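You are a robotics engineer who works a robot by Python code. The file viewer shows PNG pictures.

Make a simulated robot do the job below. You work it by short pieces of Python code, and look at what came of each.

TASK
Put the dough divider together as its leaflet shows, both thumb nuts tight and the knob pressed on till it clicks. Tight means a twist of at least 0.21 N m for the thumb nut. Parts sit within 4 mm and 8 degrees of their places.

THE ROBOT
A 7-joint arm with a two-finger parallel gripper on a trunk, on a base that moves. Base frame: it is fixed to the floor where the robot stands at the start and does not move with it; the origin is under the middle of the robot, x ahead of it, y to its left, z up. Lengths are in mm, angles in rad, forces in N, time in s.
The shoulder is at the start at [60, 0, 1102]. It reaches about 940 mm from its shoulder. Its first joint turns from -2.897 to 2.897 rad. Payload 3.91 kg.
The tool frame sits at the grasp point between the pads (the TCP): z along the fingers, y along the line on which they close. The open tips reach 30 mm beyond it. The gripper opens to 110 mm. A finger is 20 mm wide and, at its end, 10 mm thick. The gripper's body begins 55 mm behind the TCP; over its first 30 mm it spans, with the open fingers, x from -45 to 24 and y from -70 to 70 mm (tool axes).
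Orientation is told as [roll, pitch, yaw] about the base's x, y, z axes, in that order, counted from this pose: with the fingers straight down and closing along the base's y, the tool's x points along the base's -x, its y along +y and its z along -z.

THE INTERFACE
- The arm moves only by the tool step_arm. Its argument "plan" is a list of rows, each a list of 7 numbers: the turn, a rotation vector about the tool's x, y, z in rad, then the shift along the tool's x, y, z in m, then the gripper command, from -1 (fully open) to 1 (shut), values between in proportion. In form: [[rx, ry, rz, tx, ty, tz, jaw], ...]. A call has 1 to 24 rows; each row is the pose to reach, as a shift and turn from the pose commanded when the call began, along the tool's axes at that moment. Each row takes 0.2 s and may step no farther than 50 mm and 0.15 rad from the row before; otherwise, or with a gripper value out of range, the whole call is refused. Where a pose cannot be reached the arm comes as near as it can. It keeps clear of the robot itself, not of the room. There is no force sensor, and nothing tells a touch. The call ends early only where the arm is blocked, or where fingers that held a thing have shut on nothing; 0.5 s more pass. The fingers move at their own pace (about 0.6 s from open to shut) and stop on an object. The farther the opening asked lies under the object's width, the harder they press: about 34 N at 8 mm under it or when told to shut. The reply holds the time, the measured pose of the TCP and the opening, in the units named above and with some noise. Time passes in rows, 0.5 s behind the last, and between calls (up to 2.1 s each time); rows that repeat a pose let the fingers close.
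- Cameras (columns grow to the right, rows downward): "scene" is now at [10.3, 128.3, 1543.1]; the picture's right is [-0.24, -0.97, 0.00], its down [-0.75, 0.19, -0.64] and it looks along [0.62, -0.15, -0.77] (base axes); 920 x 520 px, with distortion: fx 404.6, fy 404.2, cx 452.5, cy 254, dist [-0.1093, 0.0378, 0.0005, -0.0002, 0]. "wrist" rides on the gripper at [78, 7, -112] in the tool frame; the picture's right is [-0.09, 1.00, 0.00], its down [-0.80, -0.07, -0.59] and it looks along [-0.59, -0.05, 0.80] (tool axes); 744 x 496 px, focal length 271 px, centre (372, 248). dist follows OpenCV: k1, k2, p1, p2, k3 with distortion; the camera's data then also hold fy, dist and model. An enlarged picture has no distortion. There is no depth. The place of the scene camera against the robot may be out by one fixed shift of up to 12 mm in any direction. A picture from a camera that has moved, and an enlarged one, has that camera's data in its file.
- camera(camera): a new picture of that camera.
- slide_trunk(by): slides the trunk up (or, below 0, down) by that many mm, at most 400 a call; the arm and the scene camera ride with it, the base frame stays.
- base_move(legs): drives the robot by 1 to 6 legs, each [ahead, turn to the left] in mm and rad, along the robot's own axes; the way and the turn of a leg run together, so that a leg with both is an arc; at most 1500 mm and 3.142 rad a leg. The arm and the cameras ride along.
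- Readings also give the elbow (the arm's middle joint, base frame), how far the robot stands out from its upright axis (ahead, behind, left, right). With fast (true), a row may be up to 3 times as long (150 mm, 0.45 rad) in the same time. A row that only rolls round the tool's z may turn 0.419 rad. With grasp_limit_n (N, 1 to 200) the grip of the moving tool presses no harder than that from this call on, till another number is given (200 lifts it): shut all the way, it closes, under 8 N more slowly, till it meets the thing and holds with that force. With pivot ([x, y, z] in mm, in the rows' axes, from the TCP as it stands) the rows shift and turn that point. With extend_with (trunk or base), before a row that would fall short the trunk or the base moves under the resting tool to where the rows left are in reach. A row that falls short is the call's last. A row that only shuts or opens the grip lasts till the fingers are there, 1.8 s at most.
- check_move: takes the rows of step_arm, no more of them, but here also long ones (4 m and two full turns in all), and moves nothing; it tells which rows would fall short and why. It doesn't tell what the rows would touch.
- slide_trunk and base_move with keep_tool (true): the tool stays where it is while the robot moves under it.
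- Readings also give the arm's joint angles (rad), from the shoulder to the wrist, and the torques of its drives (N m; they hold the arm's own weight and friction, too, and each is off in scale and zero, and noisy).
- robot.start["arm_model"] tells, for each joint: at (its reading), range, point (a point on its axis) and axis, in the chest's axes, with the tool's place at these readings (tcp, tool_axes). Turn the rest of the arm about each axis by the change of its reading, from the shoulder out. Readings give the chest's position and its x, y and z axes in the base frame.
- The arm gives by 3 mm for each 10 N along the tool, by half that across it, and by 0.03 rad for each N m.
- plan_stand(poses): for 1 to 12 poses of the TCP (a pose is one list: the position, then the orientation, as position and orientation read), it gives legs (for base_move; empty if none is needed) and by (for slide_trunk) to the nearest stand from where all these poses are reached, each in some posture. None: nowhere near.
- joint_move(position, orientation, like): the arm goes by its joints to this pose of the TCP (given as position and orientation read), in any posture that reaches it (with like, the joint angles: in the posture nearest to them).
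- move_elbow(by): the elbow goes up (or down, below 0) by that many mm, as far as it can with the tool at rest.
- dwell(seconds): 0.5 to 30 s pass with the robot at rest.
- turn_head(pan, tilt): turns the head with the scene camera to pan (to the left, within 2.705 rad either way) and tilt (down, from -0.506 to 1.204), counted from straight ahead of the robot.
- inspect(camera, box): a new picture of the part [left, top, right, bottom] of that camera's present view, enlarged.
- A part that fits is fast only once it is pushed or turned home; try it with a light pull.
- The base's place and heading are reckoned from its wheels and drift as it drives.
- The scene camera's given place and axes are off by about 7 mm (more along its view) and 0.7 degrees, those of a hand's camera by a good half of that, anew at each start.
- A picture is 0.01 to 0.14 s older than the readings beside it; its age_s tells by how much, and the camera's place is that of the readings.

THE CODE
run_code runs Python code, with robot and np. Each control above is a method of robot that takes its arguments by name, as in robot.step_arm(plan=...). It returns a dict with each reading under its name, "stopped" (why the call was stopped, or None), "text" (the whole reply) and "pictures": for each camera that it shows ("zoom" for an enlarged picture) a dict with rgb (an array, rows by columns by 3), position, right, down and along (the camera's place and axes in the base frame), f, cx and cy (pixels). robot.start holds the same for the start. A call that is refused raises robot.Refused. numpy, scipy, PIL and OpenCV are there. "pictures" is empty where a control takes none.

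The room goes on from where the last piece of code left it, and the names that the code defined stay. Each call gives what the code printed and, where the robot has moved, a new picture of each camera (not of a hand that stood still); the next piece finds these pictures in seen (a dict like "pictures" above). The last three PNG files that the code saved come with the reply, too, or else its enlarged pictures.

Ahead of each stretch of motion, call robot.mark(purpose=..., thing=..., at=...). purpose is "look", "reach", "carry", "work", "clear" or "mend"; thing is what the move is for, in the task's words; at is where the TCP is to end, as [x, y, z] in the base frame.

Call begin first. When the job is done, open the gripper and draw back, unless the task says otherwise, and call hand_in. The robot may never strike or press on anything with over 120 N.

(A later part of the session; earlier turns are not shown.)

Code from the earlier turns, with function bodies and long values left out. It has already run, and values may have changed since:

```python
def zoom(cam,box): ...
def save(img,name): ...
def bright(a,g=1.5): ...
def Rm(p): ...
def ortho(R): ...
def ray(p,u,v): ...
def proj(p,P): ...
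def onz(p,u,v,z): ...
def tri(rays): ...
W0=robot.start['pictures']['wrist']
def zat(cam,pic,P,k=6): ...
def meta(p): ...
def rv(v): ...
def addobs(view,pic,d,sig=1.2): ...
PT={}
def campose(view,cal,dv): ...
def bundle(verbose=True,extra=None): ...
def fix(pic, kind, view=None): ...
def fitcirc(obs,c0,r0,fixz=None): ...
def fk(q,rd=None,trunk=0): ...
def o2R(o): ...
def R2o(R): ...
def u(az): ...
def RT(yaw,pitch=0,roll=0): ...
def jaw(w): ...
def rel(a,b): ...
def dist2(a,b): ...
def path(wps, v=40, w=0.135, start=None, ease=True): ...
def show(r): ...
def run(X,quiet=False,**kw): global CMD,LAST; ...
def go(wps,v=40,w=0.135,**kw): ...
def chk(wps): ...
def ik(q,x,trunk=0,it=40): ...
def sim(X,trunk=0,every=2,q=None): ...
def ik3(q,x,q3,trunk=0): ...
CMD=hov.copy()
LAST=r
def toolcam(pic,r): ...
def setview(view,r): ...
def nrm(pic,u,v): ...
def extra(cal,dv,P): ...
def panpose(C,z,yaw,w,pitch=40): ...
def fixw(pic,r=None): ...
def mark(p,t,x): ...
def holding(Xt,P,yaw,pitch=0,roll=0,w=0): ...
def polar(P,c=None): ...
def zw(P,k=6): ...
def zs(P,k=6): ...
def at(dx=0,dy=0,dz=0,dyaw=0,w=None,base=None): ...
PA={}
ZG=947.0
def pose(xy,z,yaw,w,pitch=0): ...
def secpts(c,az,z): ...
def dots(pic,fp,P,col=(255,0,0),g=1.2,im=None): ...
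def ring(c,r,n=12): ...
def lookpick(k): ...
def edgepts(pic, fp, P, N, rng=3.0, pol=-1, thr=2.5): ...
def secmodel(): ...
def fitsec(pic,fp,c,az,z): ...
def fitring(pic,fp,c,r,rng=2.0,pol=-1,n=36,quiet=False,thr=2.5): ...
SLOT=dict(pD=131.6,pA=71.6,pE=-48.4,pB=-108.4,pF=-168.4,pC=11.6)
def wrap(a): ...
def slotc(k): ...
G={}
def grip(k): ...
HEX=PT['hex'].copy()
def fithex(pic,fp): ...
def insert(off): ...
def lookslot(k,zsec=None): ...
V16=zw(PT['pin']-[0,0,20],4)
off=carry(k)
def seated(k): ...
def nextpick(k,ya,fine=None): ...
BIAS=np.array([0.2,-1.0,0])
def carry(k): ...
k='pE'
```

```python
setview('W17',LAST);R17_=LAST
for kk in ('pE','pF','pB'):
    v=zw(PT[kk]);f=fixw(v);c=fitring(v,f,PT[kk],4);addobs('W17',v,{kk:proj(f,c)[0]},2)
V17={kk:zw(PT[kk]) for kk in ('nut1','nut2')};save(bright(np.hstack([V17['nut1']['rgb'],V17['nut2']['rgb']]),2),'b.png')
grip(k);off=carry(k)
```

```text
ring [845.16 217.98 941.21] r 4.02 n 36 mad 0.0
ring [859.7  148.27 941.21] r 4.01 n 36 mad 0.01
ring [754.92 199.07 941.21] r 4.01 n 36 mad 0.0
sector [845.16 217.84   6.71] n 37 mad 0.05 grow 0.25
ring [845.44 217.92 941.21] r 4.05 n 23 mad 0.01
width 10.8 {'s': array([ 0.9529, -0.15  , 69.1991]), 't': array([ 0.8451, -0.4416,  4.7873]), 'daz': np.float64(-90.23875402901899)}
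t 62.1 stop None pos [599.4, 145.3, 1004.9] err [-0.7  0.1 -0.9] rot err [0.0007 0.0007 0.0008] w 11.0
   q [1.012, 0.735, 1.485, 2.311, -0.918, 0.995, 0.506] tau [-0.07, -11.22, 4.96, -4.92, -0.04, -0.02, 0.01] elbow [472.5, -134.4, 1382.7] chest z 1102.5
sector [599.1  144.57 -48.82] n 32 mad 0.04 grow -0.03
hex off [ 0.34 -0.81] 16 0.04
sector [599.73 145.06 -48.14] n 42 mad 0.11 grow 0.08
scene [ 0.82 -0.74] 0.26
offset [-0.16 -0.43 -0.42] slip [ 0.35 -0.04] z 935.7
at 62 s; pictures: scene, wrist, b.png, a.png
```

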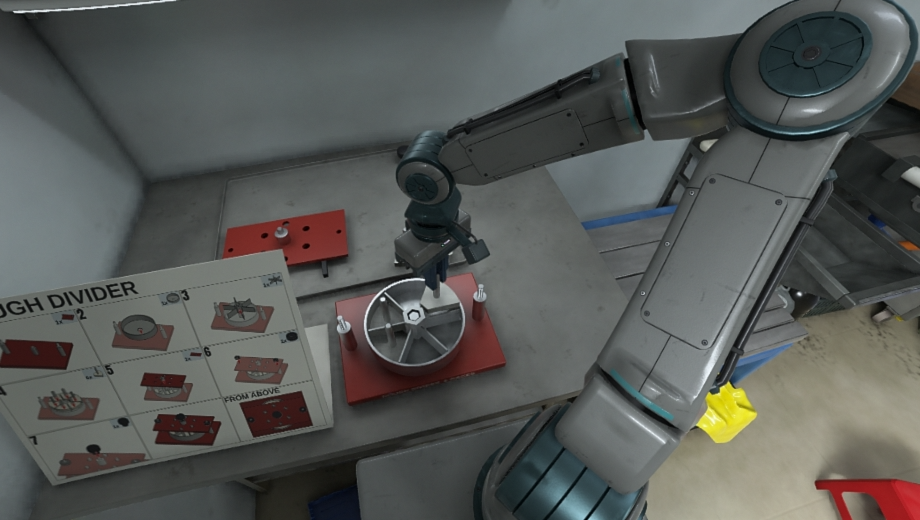

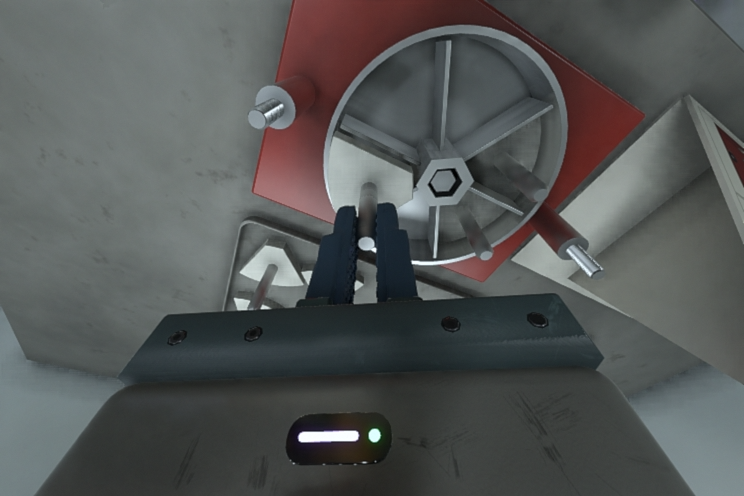

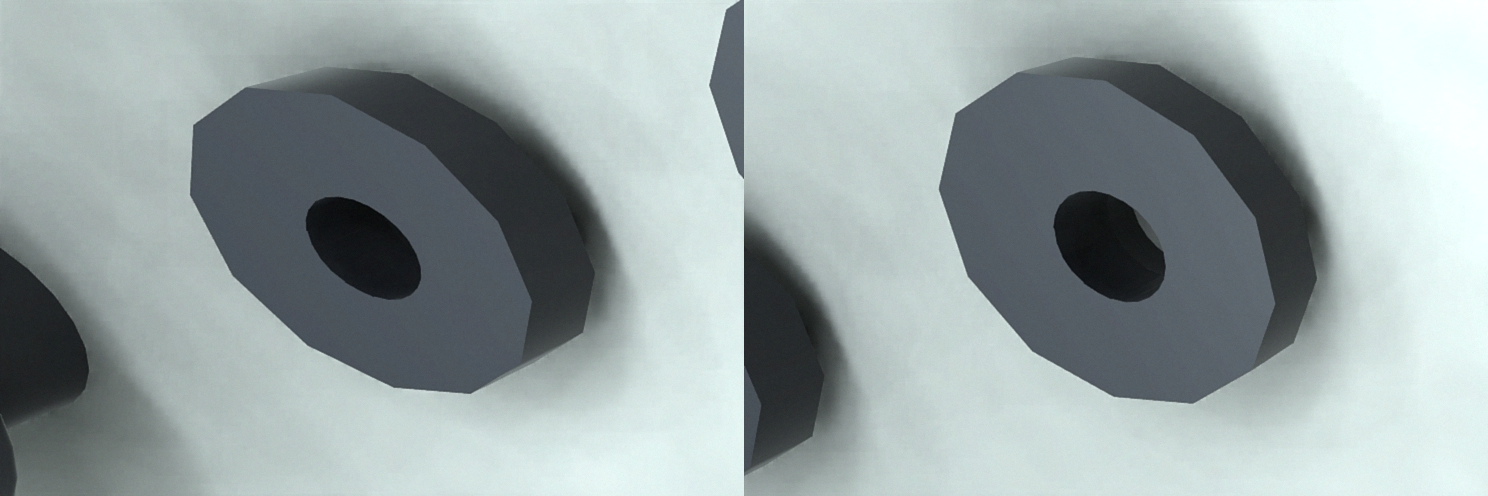

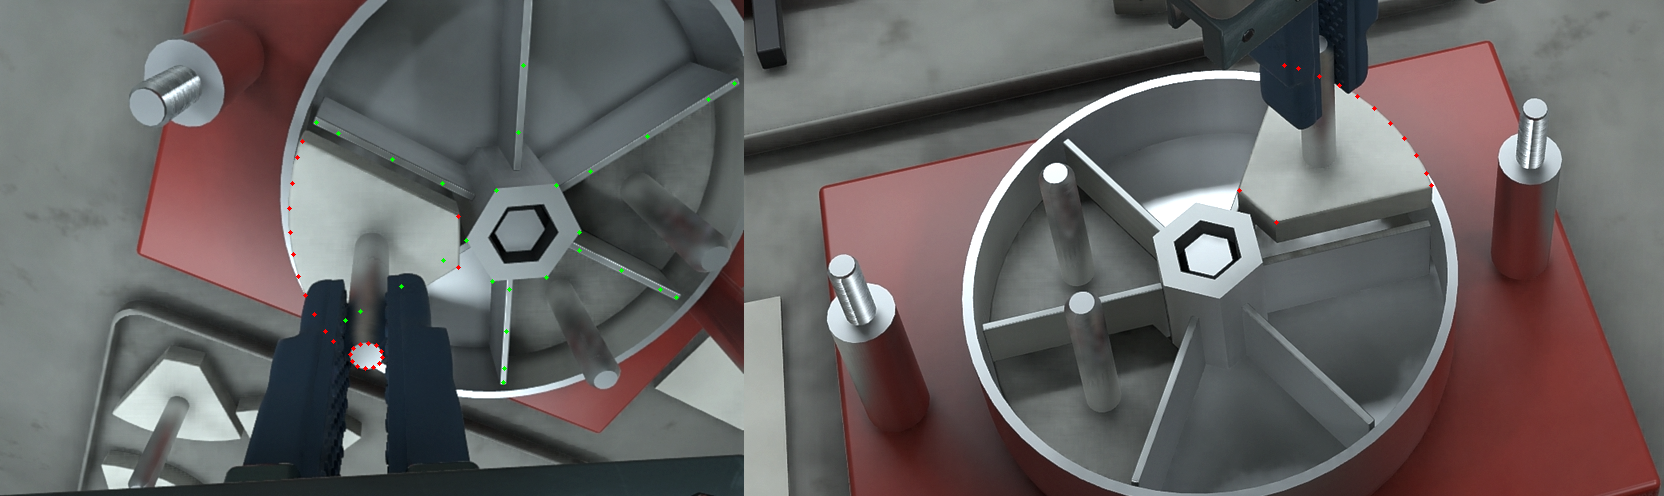

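```python
def insert(off):
    zt=897.2+G['s'][2]-CMD[2]
    return go([at(-off[0],-off[1],-2,-off[2]),at(-off[0],-off[1],-12,-off[2]),at(-off[0],-off[1],zt,-off[2])],v=[3,5,9])
def seated(k):
    p,R=np.array(LAST['position']),o2R(LAST['orientation']);t=p+R@G['t']
    v=zw(t);f=fixw(v);im=dots(v,f,ring(t,4,16));c=fitring(v,f,t,4,1.0,pol=0,thr=1.5);vh=zw(HEX);ref=(fithex(vh,fixw(vh))-HEX)[:2]
    print('stem off',(c[:2]-ref-slotc(k)[:2]).round(2),'z err',round(p[2]-CMD[2],1),'slip',(c-t)[:2].round(2));save(im,'c.png')
    return abs(p[2]-CMD[2])<2 and np.linalg.norm(c-t)<0.6
insert([0.1,-0.5,-0.1])
if seated(k):
    k='pB';x=nextpick(k,21.8)
```

```text
t 63.8 stop None pos [600.1, 146.2, 967.3] err [0.1 0.5 0.9] rot err [ 0.0007  0.0007 -0.001 ] w 11.0
   q [0.922, 0.763, 1.346, 2.339, -1.018, 0.909, 0.572] tau [0.04, -13.34, 5.4, -4.08, 0.1, 0.05, -0.06] elbow [490.7, -124.9, 1369.8] chest z 1102.5
ring [599.84 145.4  962.51] r 4.04 n 19 mad 0.01
hex off [ 0.63 -0.3 ] 18 0.03
stem off [ 0.3 -0.1] z err 0.9 slip [0.08 0.09]
t 67.2 stop None pos [753.8, 200.7, 945.8] err [-0.8  1.3 -1.2] rot err [-0.0007 -0.0035  0.0035] w 35.5
   q [0.576, 0.951, 1.087, 1.799, -0.988, 1.045, 0.7] tau [0.49, -19.67, 6.41, -4.12, -0.03, -0.06, 0.0] elbow [576.8, -61.7, 1310.7] chest z 1102.7
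sector [ 754.4   199.73 -158.2 ] n 47 mad 0.04 grow 0.16
to tcp [ 0.6  -0.97]
at 67 s; pictures: scene, wrist, c.png, a.png
```

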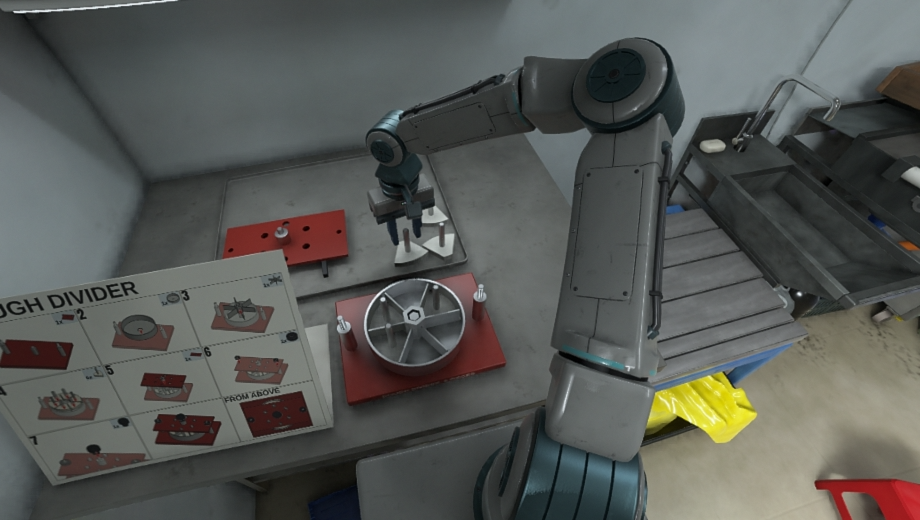

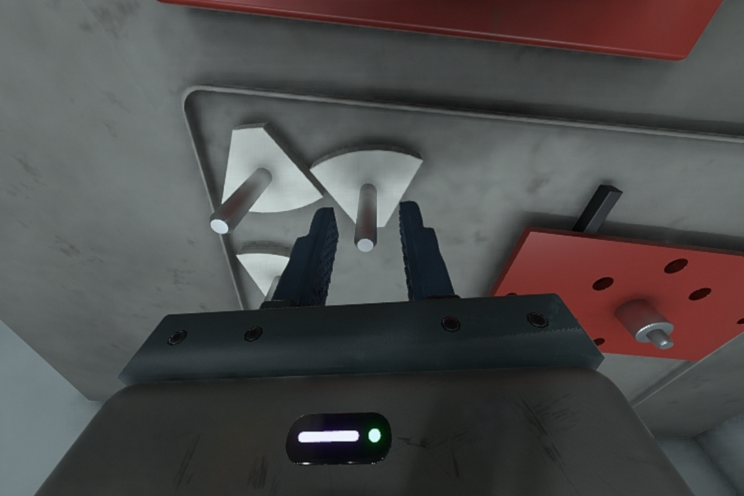

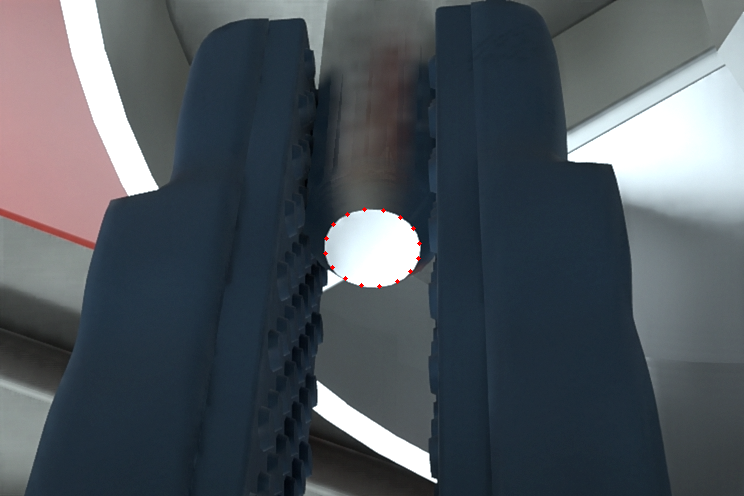

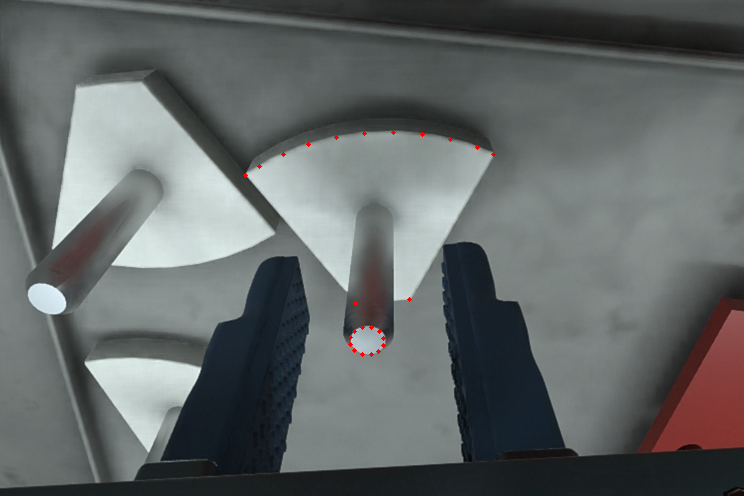

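```python
def wref():
    out=[];F=fixw(W0)
    def vis(P):
        uu,vv=proj(F,P)[0];return 20<uu<724 and 15<vv<285 and not(300<uu<430 and vv>185)
    if vis(HEX):
        try:vh=zw(HEX);out.append((fithex(vh,fixw(vh))-HEX)[:2])
        except Exception as e:pass
    for kk in ('studR','studL'):
        if vis(PT[kk]):
            try:v=zw(PT[kk]);out.append((fitring(v,fixw(v),PT[kk]+[.5,-.5,0],4,1.2,quiet=True)-PT[kk])[:2])
            except Exception as e:pass
    print('refs',np.round(out,2).tolist())
    return np.median(out,0) if out else np.array([0.7,-0.6])
def lookslot(k):
    p,R=np.array(LAST['position']),o2R(LAST['orientation']);s=p+R@G['s'];az=np.degrees(LAST['orientation'][2])+G['daz']
    v=zw(s,2.0);f=fixw(v);x=fitsec(v,f,s,az,s[2]);ref=wref()
    im=dots(v,f,secpts(x,x[2],s[2]));dots(v,f,[np.r_[HEX[:2]+ref,917.3]+rr_*u(41.6+60*i) for i in range(6) for rr_ in (30,50,70,78)],(0,255,0),im=im)
    dots(v,f,[np.r_[HEX[:2]+ref,934.2]+19.3*u(11.6+60*i) for i in range(6)],(0,255,0),im=im);dots(v,f,ring(p+R@G['t'],4),im=im)
    z=zs([565,185,930],5);fz=fix(z,'S');im2=bright(z['rgb'],1.2)
    try:
        xs=fitsec(z,fz,s,az,s[2]);dots(z,fz,secpts(xs,xs[2],s[2]),im=im2);print('scene',(xs[:2]-slotc(k)[:2]).round(2),round(wrap(xs[2]-SLOT[k]),2))
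    except Exception as e:print('scene fit failed')
    save(np.hstack([im,im2[:496]]),'a.png')
    off=np.r_[x[:2]-ref-slotc(k)[:2],wrap(x[2]-SLOT[k])];print('offset',off.round(2),'slip',(x[:2]-s[:2]).round(2),'z',s[2].round(1));return off
def seated(k):
    p,R=np.array(LAST['position']),o2R(LAST['orientation']);t=p+R@G['t']
    v=zw(t);f=fixw(v);im=dots(v,f,ring(t,4,16));c=fitring(v,f,t,4,1.0,pol=0,thr=1.5);ref=wref()
    print('stem off',(c[:2]-ref-slotc(k)[:2]).round(2),'z err',round(p[2]-CMD[2],1),'slip',(c-t)[:2].round(2));save(im,'c.png')
    return abs(p[2]-CMD[2])<2 and np.linalg.norm(c-t)<0.6
chk([pose(slotc('pB'),1060,71.6,0),pose(slotc('pB'),967,71.6,0),pose(slotc('pF'),1060,11.6,0),pose(slotc('pF'),967,11.6,0)])
grip(k);off=carry(k)
```

```text
every row is in reach
sector [ 754.12  200.41 -158.13] n 39 mad 0.04 grow 0.16
ring [753.94 200.38 941.21] r 4.0 n 12 mad 0.05
width 10.8 {'s': array([ 0.0218, -0.3886, 69.0002]), 't': array([ 0.0038, -0.3481,  4.5907]), 'daz': np.float64(-180.13633462212687)}
t 71.4 stop None pos [547.1, 135.3, 1005.8] err [-0.5  1.3  0.2] rot err [ 0.0009 -0.0003  0.001 ] w 10.8
   q [1.129, 0.805, 1.66, 2.468, -0.979, 1.045, 0.136] tau [0.31, -11.01, 5.01, -4.42, 0.11, 0.04, -0.04] elbow [460.3, -167.9, 1368.0] chest z 1102.7
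sector [ 547.43  135.24 -108.4 ] n 38 mad 0.03 grow 0.17
refs [[1.08, 1.36]]
sector [ 546.31  134.28 -108.22] n 46 mad 0.1 grow 0.25
scene [-1.56 -1.04] 0.18
offset [-1.53 -1.44  0.  ] slip [-0.05  0.01] z 936.8
at 71 s; pictures: scene, wrist, a.png
```

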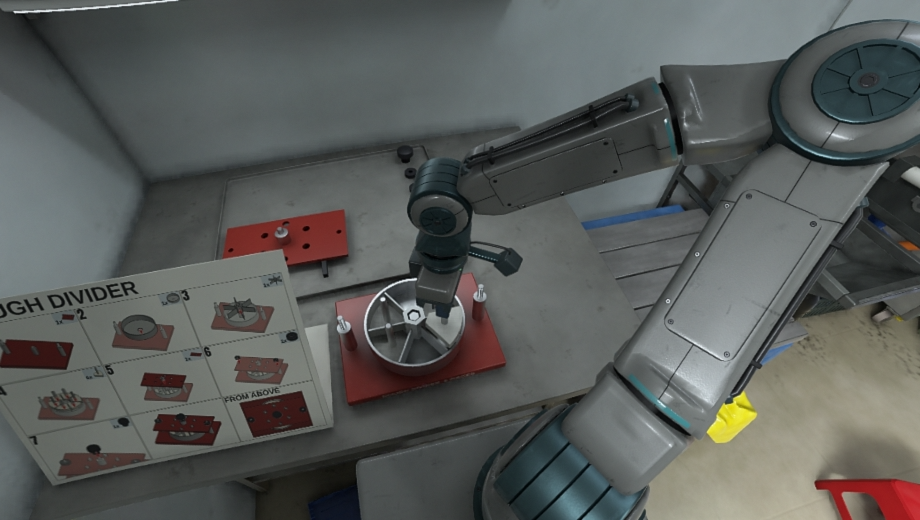

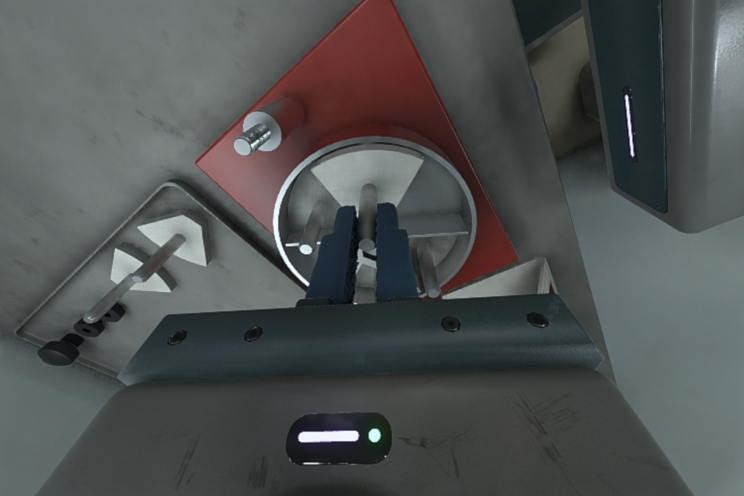

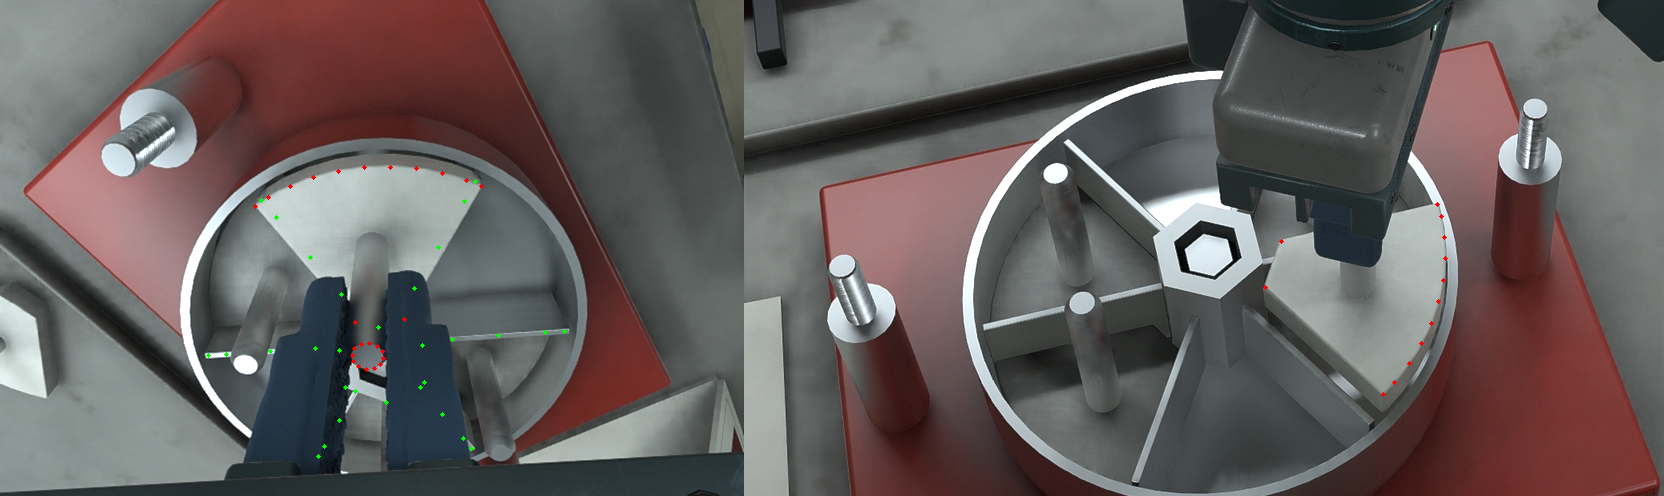

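```python
insert([-1.5,-1.2,0])
if seated(k):
    k='pF';x=nextpick(k,90.9)
```

```text
t 73.2 stop None pos [548.7, 135.7, 967.2] err [-0.4  0.5  1. ] rot err [ 0.0019 -0.0006  0.001 ] w 10.8
   q [1.033, 0.829, 1.504, 2.498, -1.11, 0.965, 0.216] tau [-0.36, -10.32, 4.24, -3.25, 0.01, -0.27, -0.07] elbow [485.0, -155.8, 1355.2] chest z 1102.4
ring [549.03 135.64 962.61] r 3.99 n 17 mad 0.01
refs [[1.01, 0.61]]
stem off [ 0.14 -0.3 ] z err 1.0 slip [-0.01  0.04]
t 77.4 stop None pos [859.1, 148.2, 947.8] err [-0.  -0.3  0.8] rot err [0.004  0.0021 0.0015] w 35.8
   q [0.627, 1.227, 1.264, 1.424, -1.173, 1.335, -0.712] tau [-0.02, -22.87, 7.71, -2.92, -0.01, -0.11, 0.03] elbow [612.4, -91.6, 1218.4] chest z 1102.1
sector [ 859.14  148.4  -177.97] n 41 mad 0.07 grow 0.23
to tcp [0.04 0.2 ]
at 77 s; pictures: scene, wrist, c.png, a.png
```

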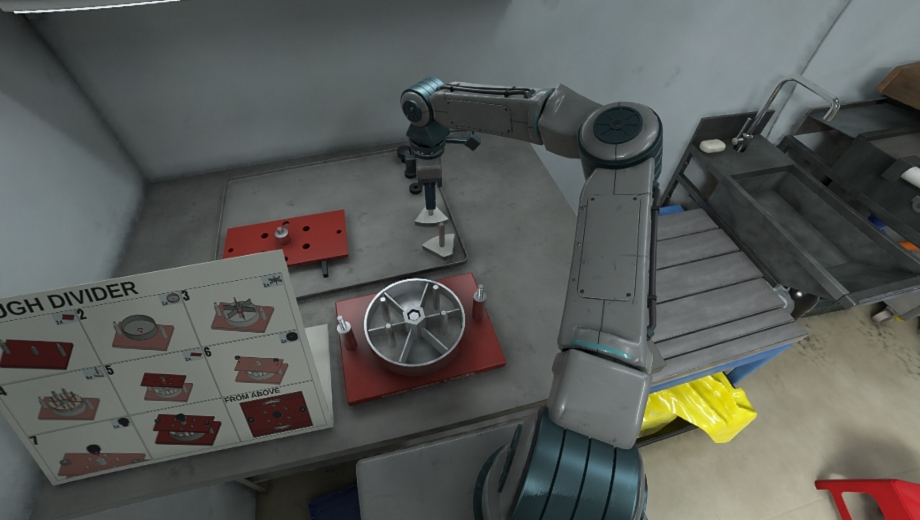

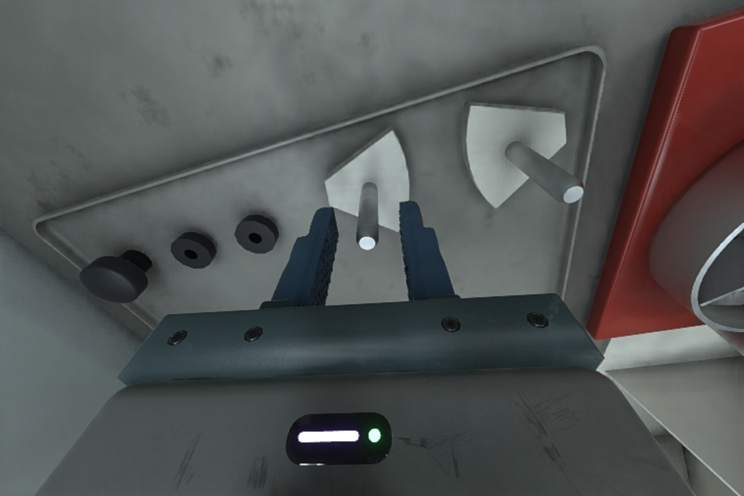

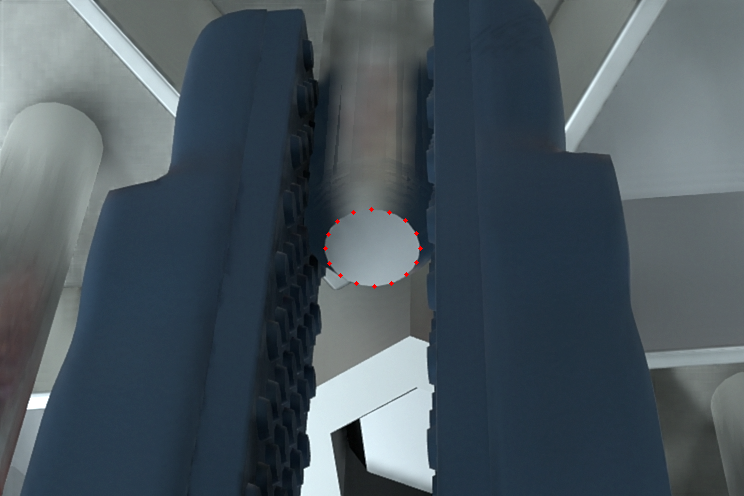

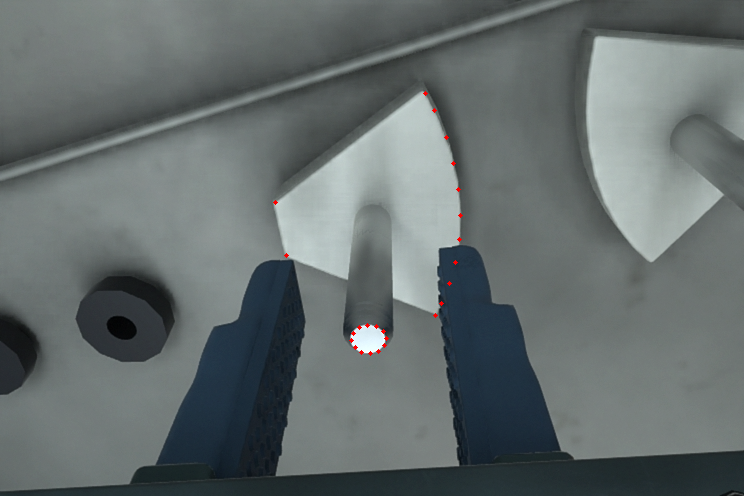

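```python
setview('W18',LAST);R18_=LAST
for kk in ('pF','pC'):
    v=zw(PT[kk]);f=fixw(v);c=fitring(v,f,PT[kk],4);print(PT[kk]);addobs('W18',v,{kk:proj(f,c)[0]},2)
V18=dict(nuts=zoom('wrist',[162,200,286,283]),knob=zoom('wrist',[55,235,179,318]));save(bright(np.hstack([V18['knob']['rgb'],V18['nuts']['rgb']]),2),'b.png')
PA[k]=-178.0;BIAS=np.array([0.7,-0.3,0])
grip(k);off=carry(k)
```

```text
ring [859.26 148.49 941.21] r 4.04 n 36 mad 0.0
[859.1085 148.4661 941.2124]
ring [764.36 128.12 941.21] r 4.03 n 36 mad 0.0
[764.7979 128.3011 941.211 ]
sector [ 859.33  148.51 -177.89] n 40 mad 0.06 grow 0.24
ring [859.65 148.71 941.21] r 4.06 n 22 mad 0.01
width 10.7 {'s': array([ 0.0786, -0.277 , 70.7998]), 't': array([-0.3737, -0.4659,  6.3883]), 'daz': np.float64(-268.8747609894186)}
t 81.7 stop None pos [512.6, 174.5, 1008.0] err [-0.6  0.6  0.6] rot err [-0.0015  0.0028  0.0014] w 10.7
   q [0.986, 0.829, 1.712, 2.501, -0.979, 1.072, -0.164] tau [0.02, -10.77, 5.0, -4.14, -0.01, -0.05, 0.01] elbow [486.9, -145.4, 1362.4] chest z 1101.6
sector [ 512.89  174.64 -168.4 ] n 40 mad 0.07 grow 0.32
hex off [0.76 0.72] 16 0.02
refs [[0.76, 0.72]]
sector [ 512.5   173.61 -168.51] n 45 mad 0.07 grow 0.28
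scene [-0.79 -0.67] -0.11
offset [-1.15 -0.37  0.  ] slip [0.2  0.28] z 937.2
at 82 s; pictures: scene, wrist, b.png, a.png
```

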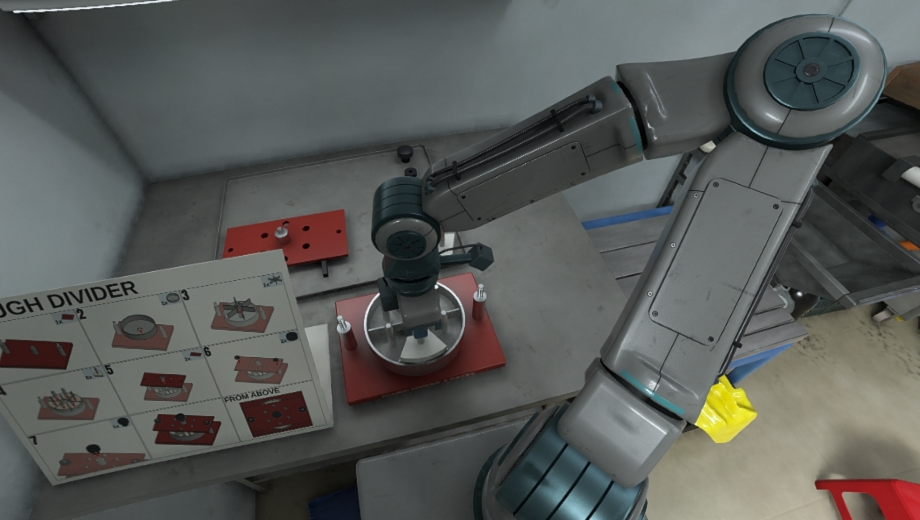

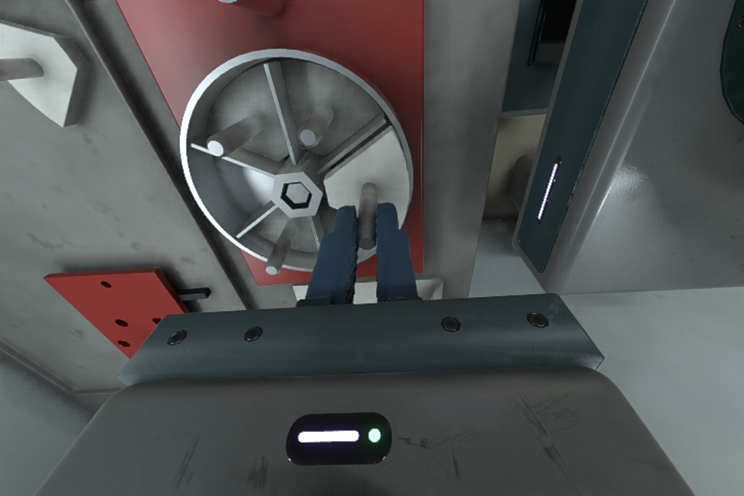

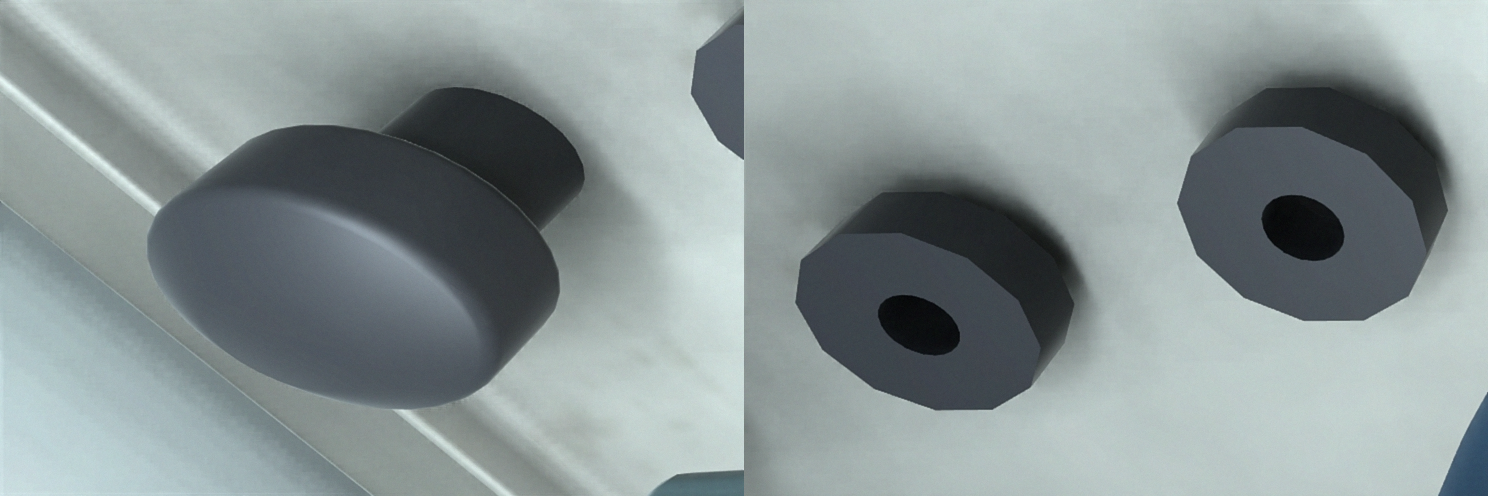

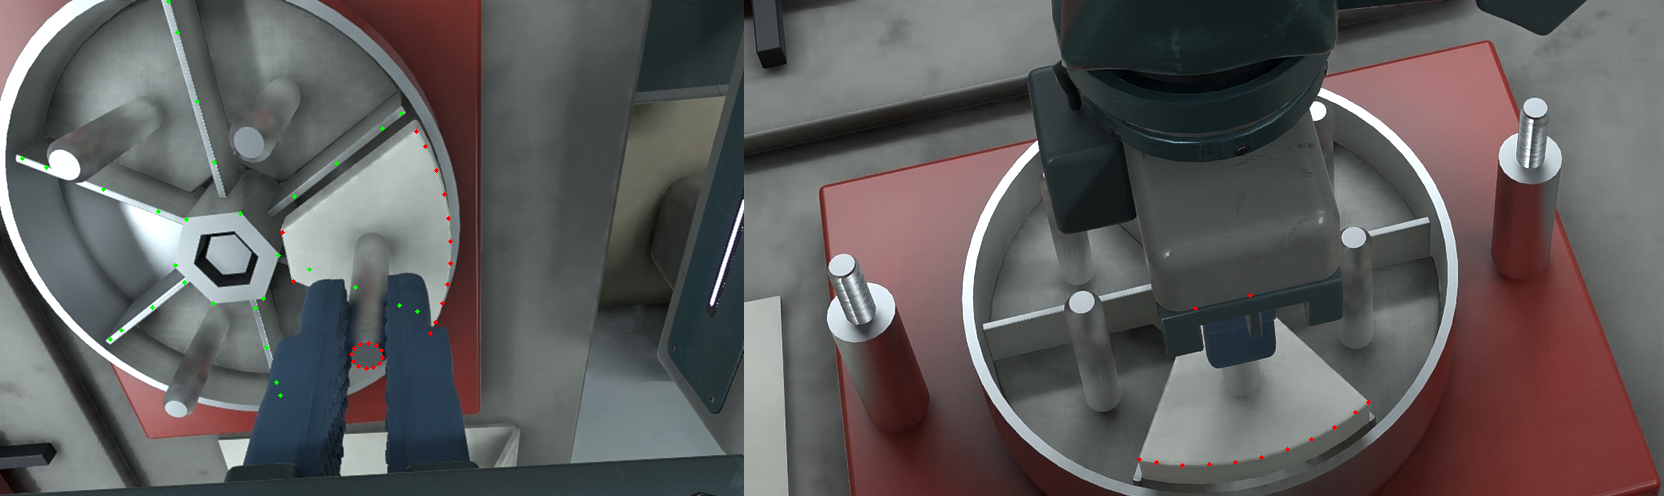

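```python
insert([-0.9,-0.45,0])
if seated(k):
    k='pC';x=nextpick(k,111.5)
```

```text
t 83.5 stop None pos [513.0, 173.7, 969.1] err [-1.1 -0.7  1.1] rot err [-0.0015  0.0028  0.0014] w 10.7
   q [0.894, 0.845, 1.548, 2.534, -1.112, 0.983, -0.087] tau [0.48, -11.92, 5.49, -3.38, -0.03, 0.04, 0.01] elbow [508.0, -127.8, 1351.1] chest z 1101.9
ring [513.29 174.27 962.71] r 4.05 n 17 mad 0.07
hex off [ 0.5  -0.36] 16 0.05
refs [[0.5, -0.36]]
stem off [-0.49  0.35] z err 1.1 slip [-0.08  0.13]
t 87.3 stop None pos [764.5, 128.0, 946.9] err [-0.3 -0.3 -0.1] rot err [ 0.0045 -0.0004 -0.003 ] w 35.7
   q [0.826, 1.157, 1.337, 1.833, -1.213, 1.253, -0.866] tau [0.79, -19.26, 8.16, -2.64, 0.03, -0.06, 0.0] elbow [577.5, -154.3, 1246.3] chest z 1103.3
sector [765.04 127.64  21.63] n 45 mad 0.08 grow 0.28
to tcp [ 0.54 -0.36]
at 87 s; pictures: scene, wrist, c.png, a.png
```

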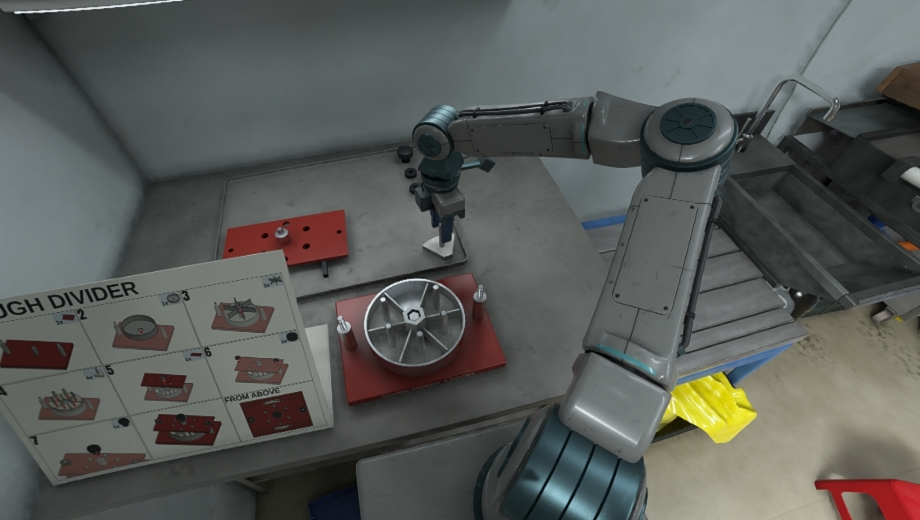

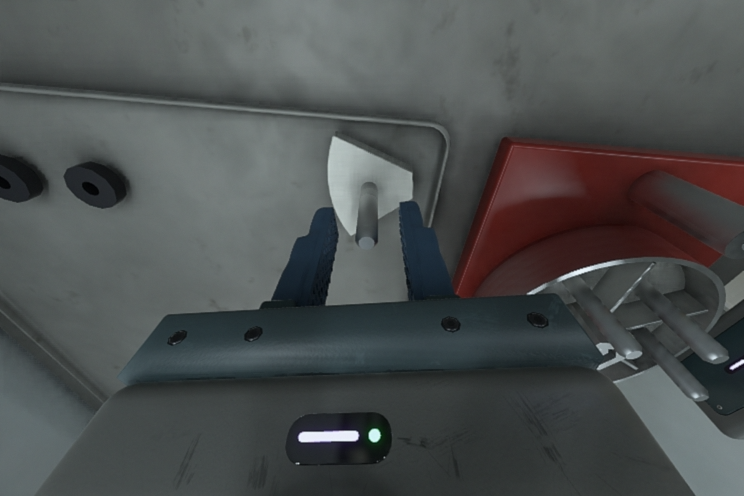

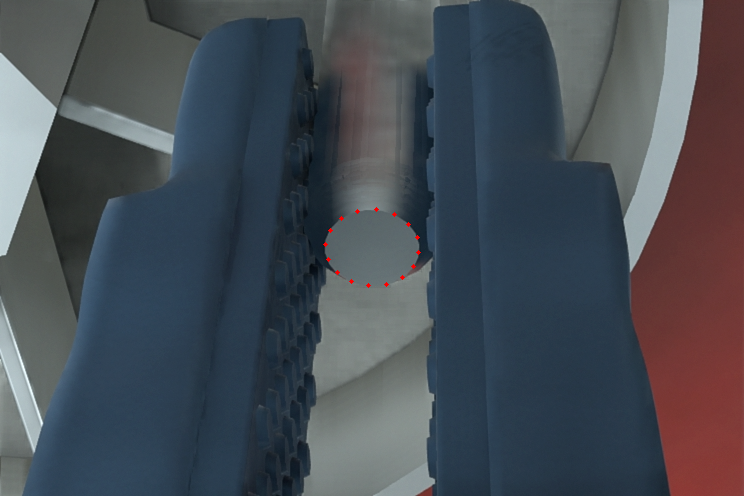

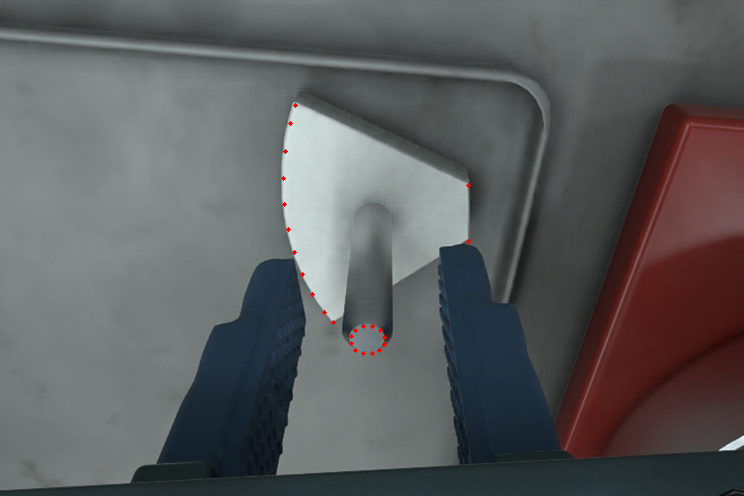

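```python
BIAS=np.array([0.3,-0.4,0])
grip(k);off=carry(k)
```

```text
sector [763.84 128.37  21.13] n 36 mad 0.08 grow 0.12
ring [763.64 128.05 941.21] r 3.76 n 4 mad 0.01
width 10.8 {'s': array([ 1.0569, -0.2967, 70.0957]), 't': array([ 0.8892, -0.1287,  5.684 ]), 'daz': np.float64(-90.1957339049027)}
t 90.9 stop None pos [616.0, 195.4, 1006.5] err [ 0.4 -0.5 -0.2] rot err [-0.0004  0.002   0.0023] w 10.5
   q [0.834, 0.894, 1.506, 2.204, -1.021, 1.148, -0.374] tau [-0.15, -13.38, 6.49, -4.48, -0.02, 0.05, -0.06] elbow [528.8, -118.8, 1337.4] chest z 1102.2
sector [616.53 194.71  11.57] n 35 mad 0.13 grow 0.09
hex off [ 0.71 -1.02] 15 0.0
refs [[0.71, -1.02]]
sector [615.97 195.77  12.37] n 47 mad 0.08 grow 0.06
scene [0.61 0.53] 0.77
offset [ 0.46  0.5  -0.03] slip [0.15 0.31] z 936.4
at 91 s; pictures: scene, wrist, a.png
```

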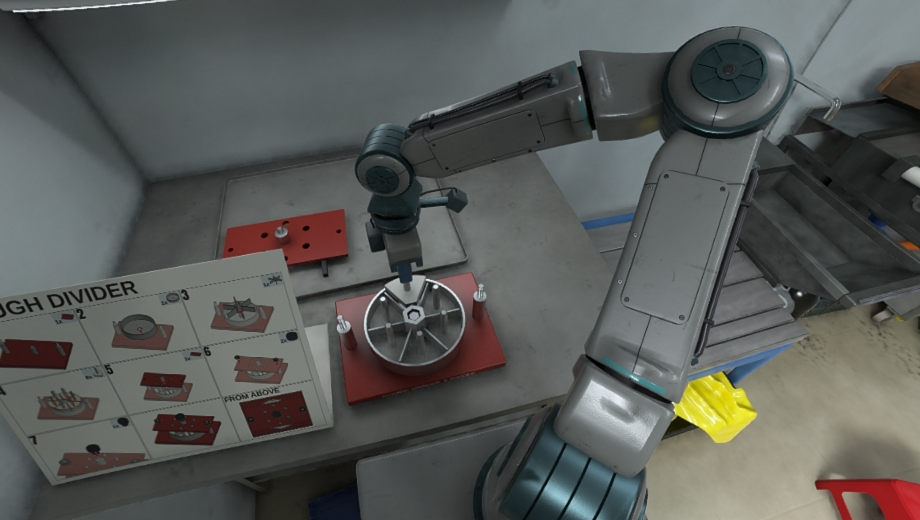

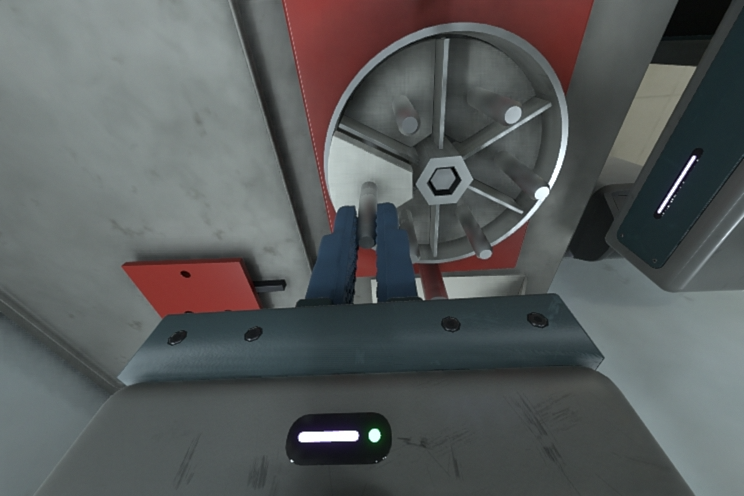

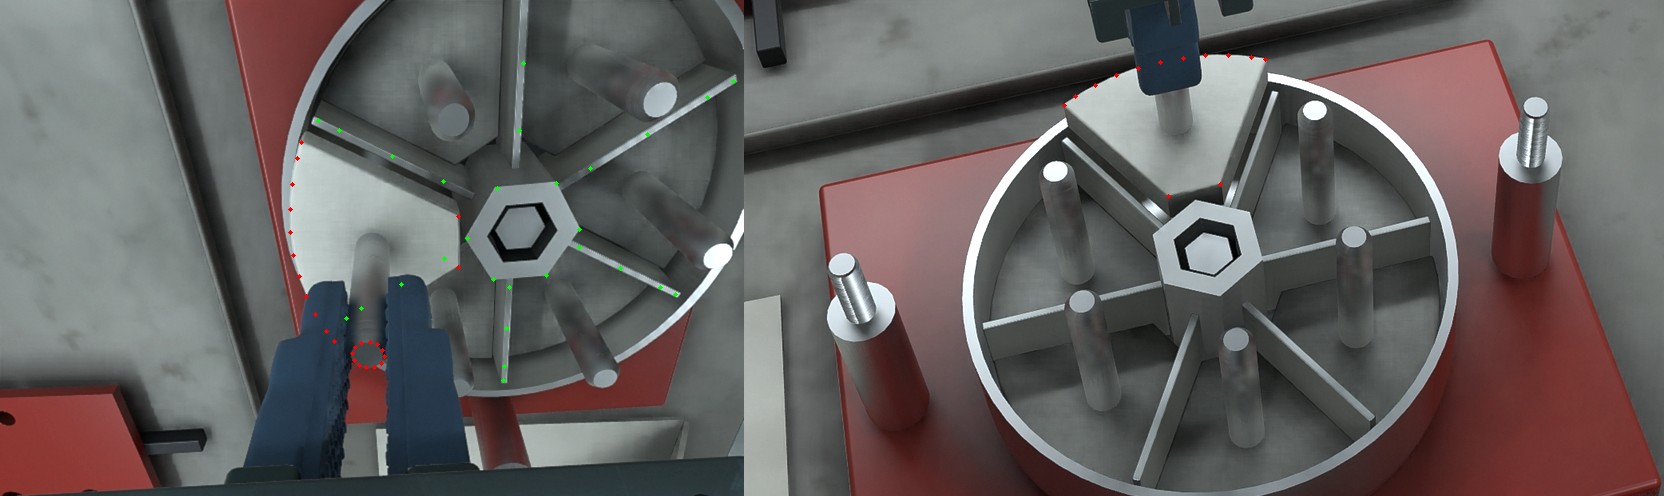

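```python
insert([0.3,0.3,0.2]);print(seated(k))
bundle(['hex','pin','boss','hR','hL','studR','studL'],extra)
z=zs([565,185,940],5);f=fix(z,'S')
for kk in SLOT:
    try:
        c=fitring(z,f,np.r_[slotc(kk)[:2],962],4,2,pol=0,thr=1.5);print(kk,(c-slotc(kk))[:2].round(2))
    except Exception as e:print(kk,'hidden')
save(dots(z,f,np.vstack([ring(np.r_[slotc(kk)[:2],962],4,6) for kk in SLOT])),'a.png')
z=zs([790,462,890]);f=fix(z,'S')
for kk,rad in (('h1',8),('h2',8),('h4',8),('hR',5.5),('hL',5.5)):print(kk,fitring(z,f,PT[kk],rad,1.5,pol=1)-PT[kk])
fitring(z,f,PT['boss'],14,1.5)
save(z['rgb'],'b.png')
```

```text
t 92.5 stop None pos [615.9, 197.1, 969.1] err [0.6 1.5 1.8] rot err [0.     0.     0.0058] w 10.5
   q [0.787, 0.935, 1.408, 2.234, -1.115, 1.084, -0.321] tau [0.67, -14.28, 6.05, -3.33, -0.02, 0.0, 0.01] elbow [545.2, -115.3, 1322.2] chest z 1102.5
ring [616.44 196.48 963.42] r 3.99 n 19 mad 0.01
hex off [0.43 1.78] 16 0.06
refs [[0.43, 1.78]]
stem off [ 0.65 -0.54] z err 1.8 slip [0.23 0.22]
True
cost 96.4 dof 267
S [ 1.2396  7.8448 23.7749 -0.0012 -0.0032  0.0038  0.0024] 
 sd [1.1744 1.0458 2.0588 0.0013 0.0015 0.001  0.0026]
W [ 3.9985 -4.9107  2.942   0.0004  0.0116  0.0026 -0.    ] 
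 sd [0.3004 0.3441 0.5409 0.0013 0.0011 0.0009 0.0021]
B [1.1332 1.025  0.0015]
outlier W0 hcBR [-2.7469  0.1343]
hex [564.5 184.5 930.2] [0.3 0.3 0.5]
pin [793.1 461.9 921.2] [0.2 0.3 0.6]
boss [793.1 461.9 909. ] [0.2 0.3 0.6]
hR [812.1 348.2 883.4] [0.4 0.3 0.5]
hL [774.1 575.7 883.4] [0.3 0.4 0.5]
studR [587.7  71.7 974.2] [0.3 0.3 0.5]
studL [541.3 297.3 974.2] [0.3 0.4 0.5]
ring [530.45 222.9  962.  ] r 4.04 n 36 mad 0.05
pD [ 0.72 -0.82]
ring [580.59 233.54 962.  ] r 4.05 n 36 mad 0.04
pA [-0.18 -0.65]
ring [600.02 145.8  962.  ] r 4.06 n 36 mad 0.05
pE [ 1.11 -0.  ]
ring [548.83 135.   962.  ] r 4.01 n 36 mad 0.01
pB [ 0.95 -0.32]
ring [513.71 174.06 962.  ] r 4.03 n 36 mad 0.05
pF [ 0.42 -0.23]
ring [617.25 195.1  962.  ] r 3.29 n 11 mad 0.04
pC [ 1.89 -0.14]
ring [775.27 413.08 883.42] r 8.08 n 36 mad 0.05
h1 [ 0.3302 -0.0109  0.    ]
ring [826.66 421.62 883.42] r 8.06 n 36 mad 0.04
h2 [ 0.4369 -0.054   0.    ]
ring [811.81 510.64 883.42] r 8.07 n 36 mad 0.05
h4 [ 0.6025 -0.0017  0.    ]
ring [812.49 348.2  883.42] r 5.68 n 36 mad 0.05
hR [0.3385 0.0182 0.    ]
ring [774.51 575.5  883.42] r 5.69 n 36 mad 0.04
hL [ 0.4037 -0.1506  0.    ]
ring [793.7  461.81 908.98] r 13.43 n 33 mad 0.09
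at 92 s; pictures: scene, wrist, c.png, a.png, b.png
```

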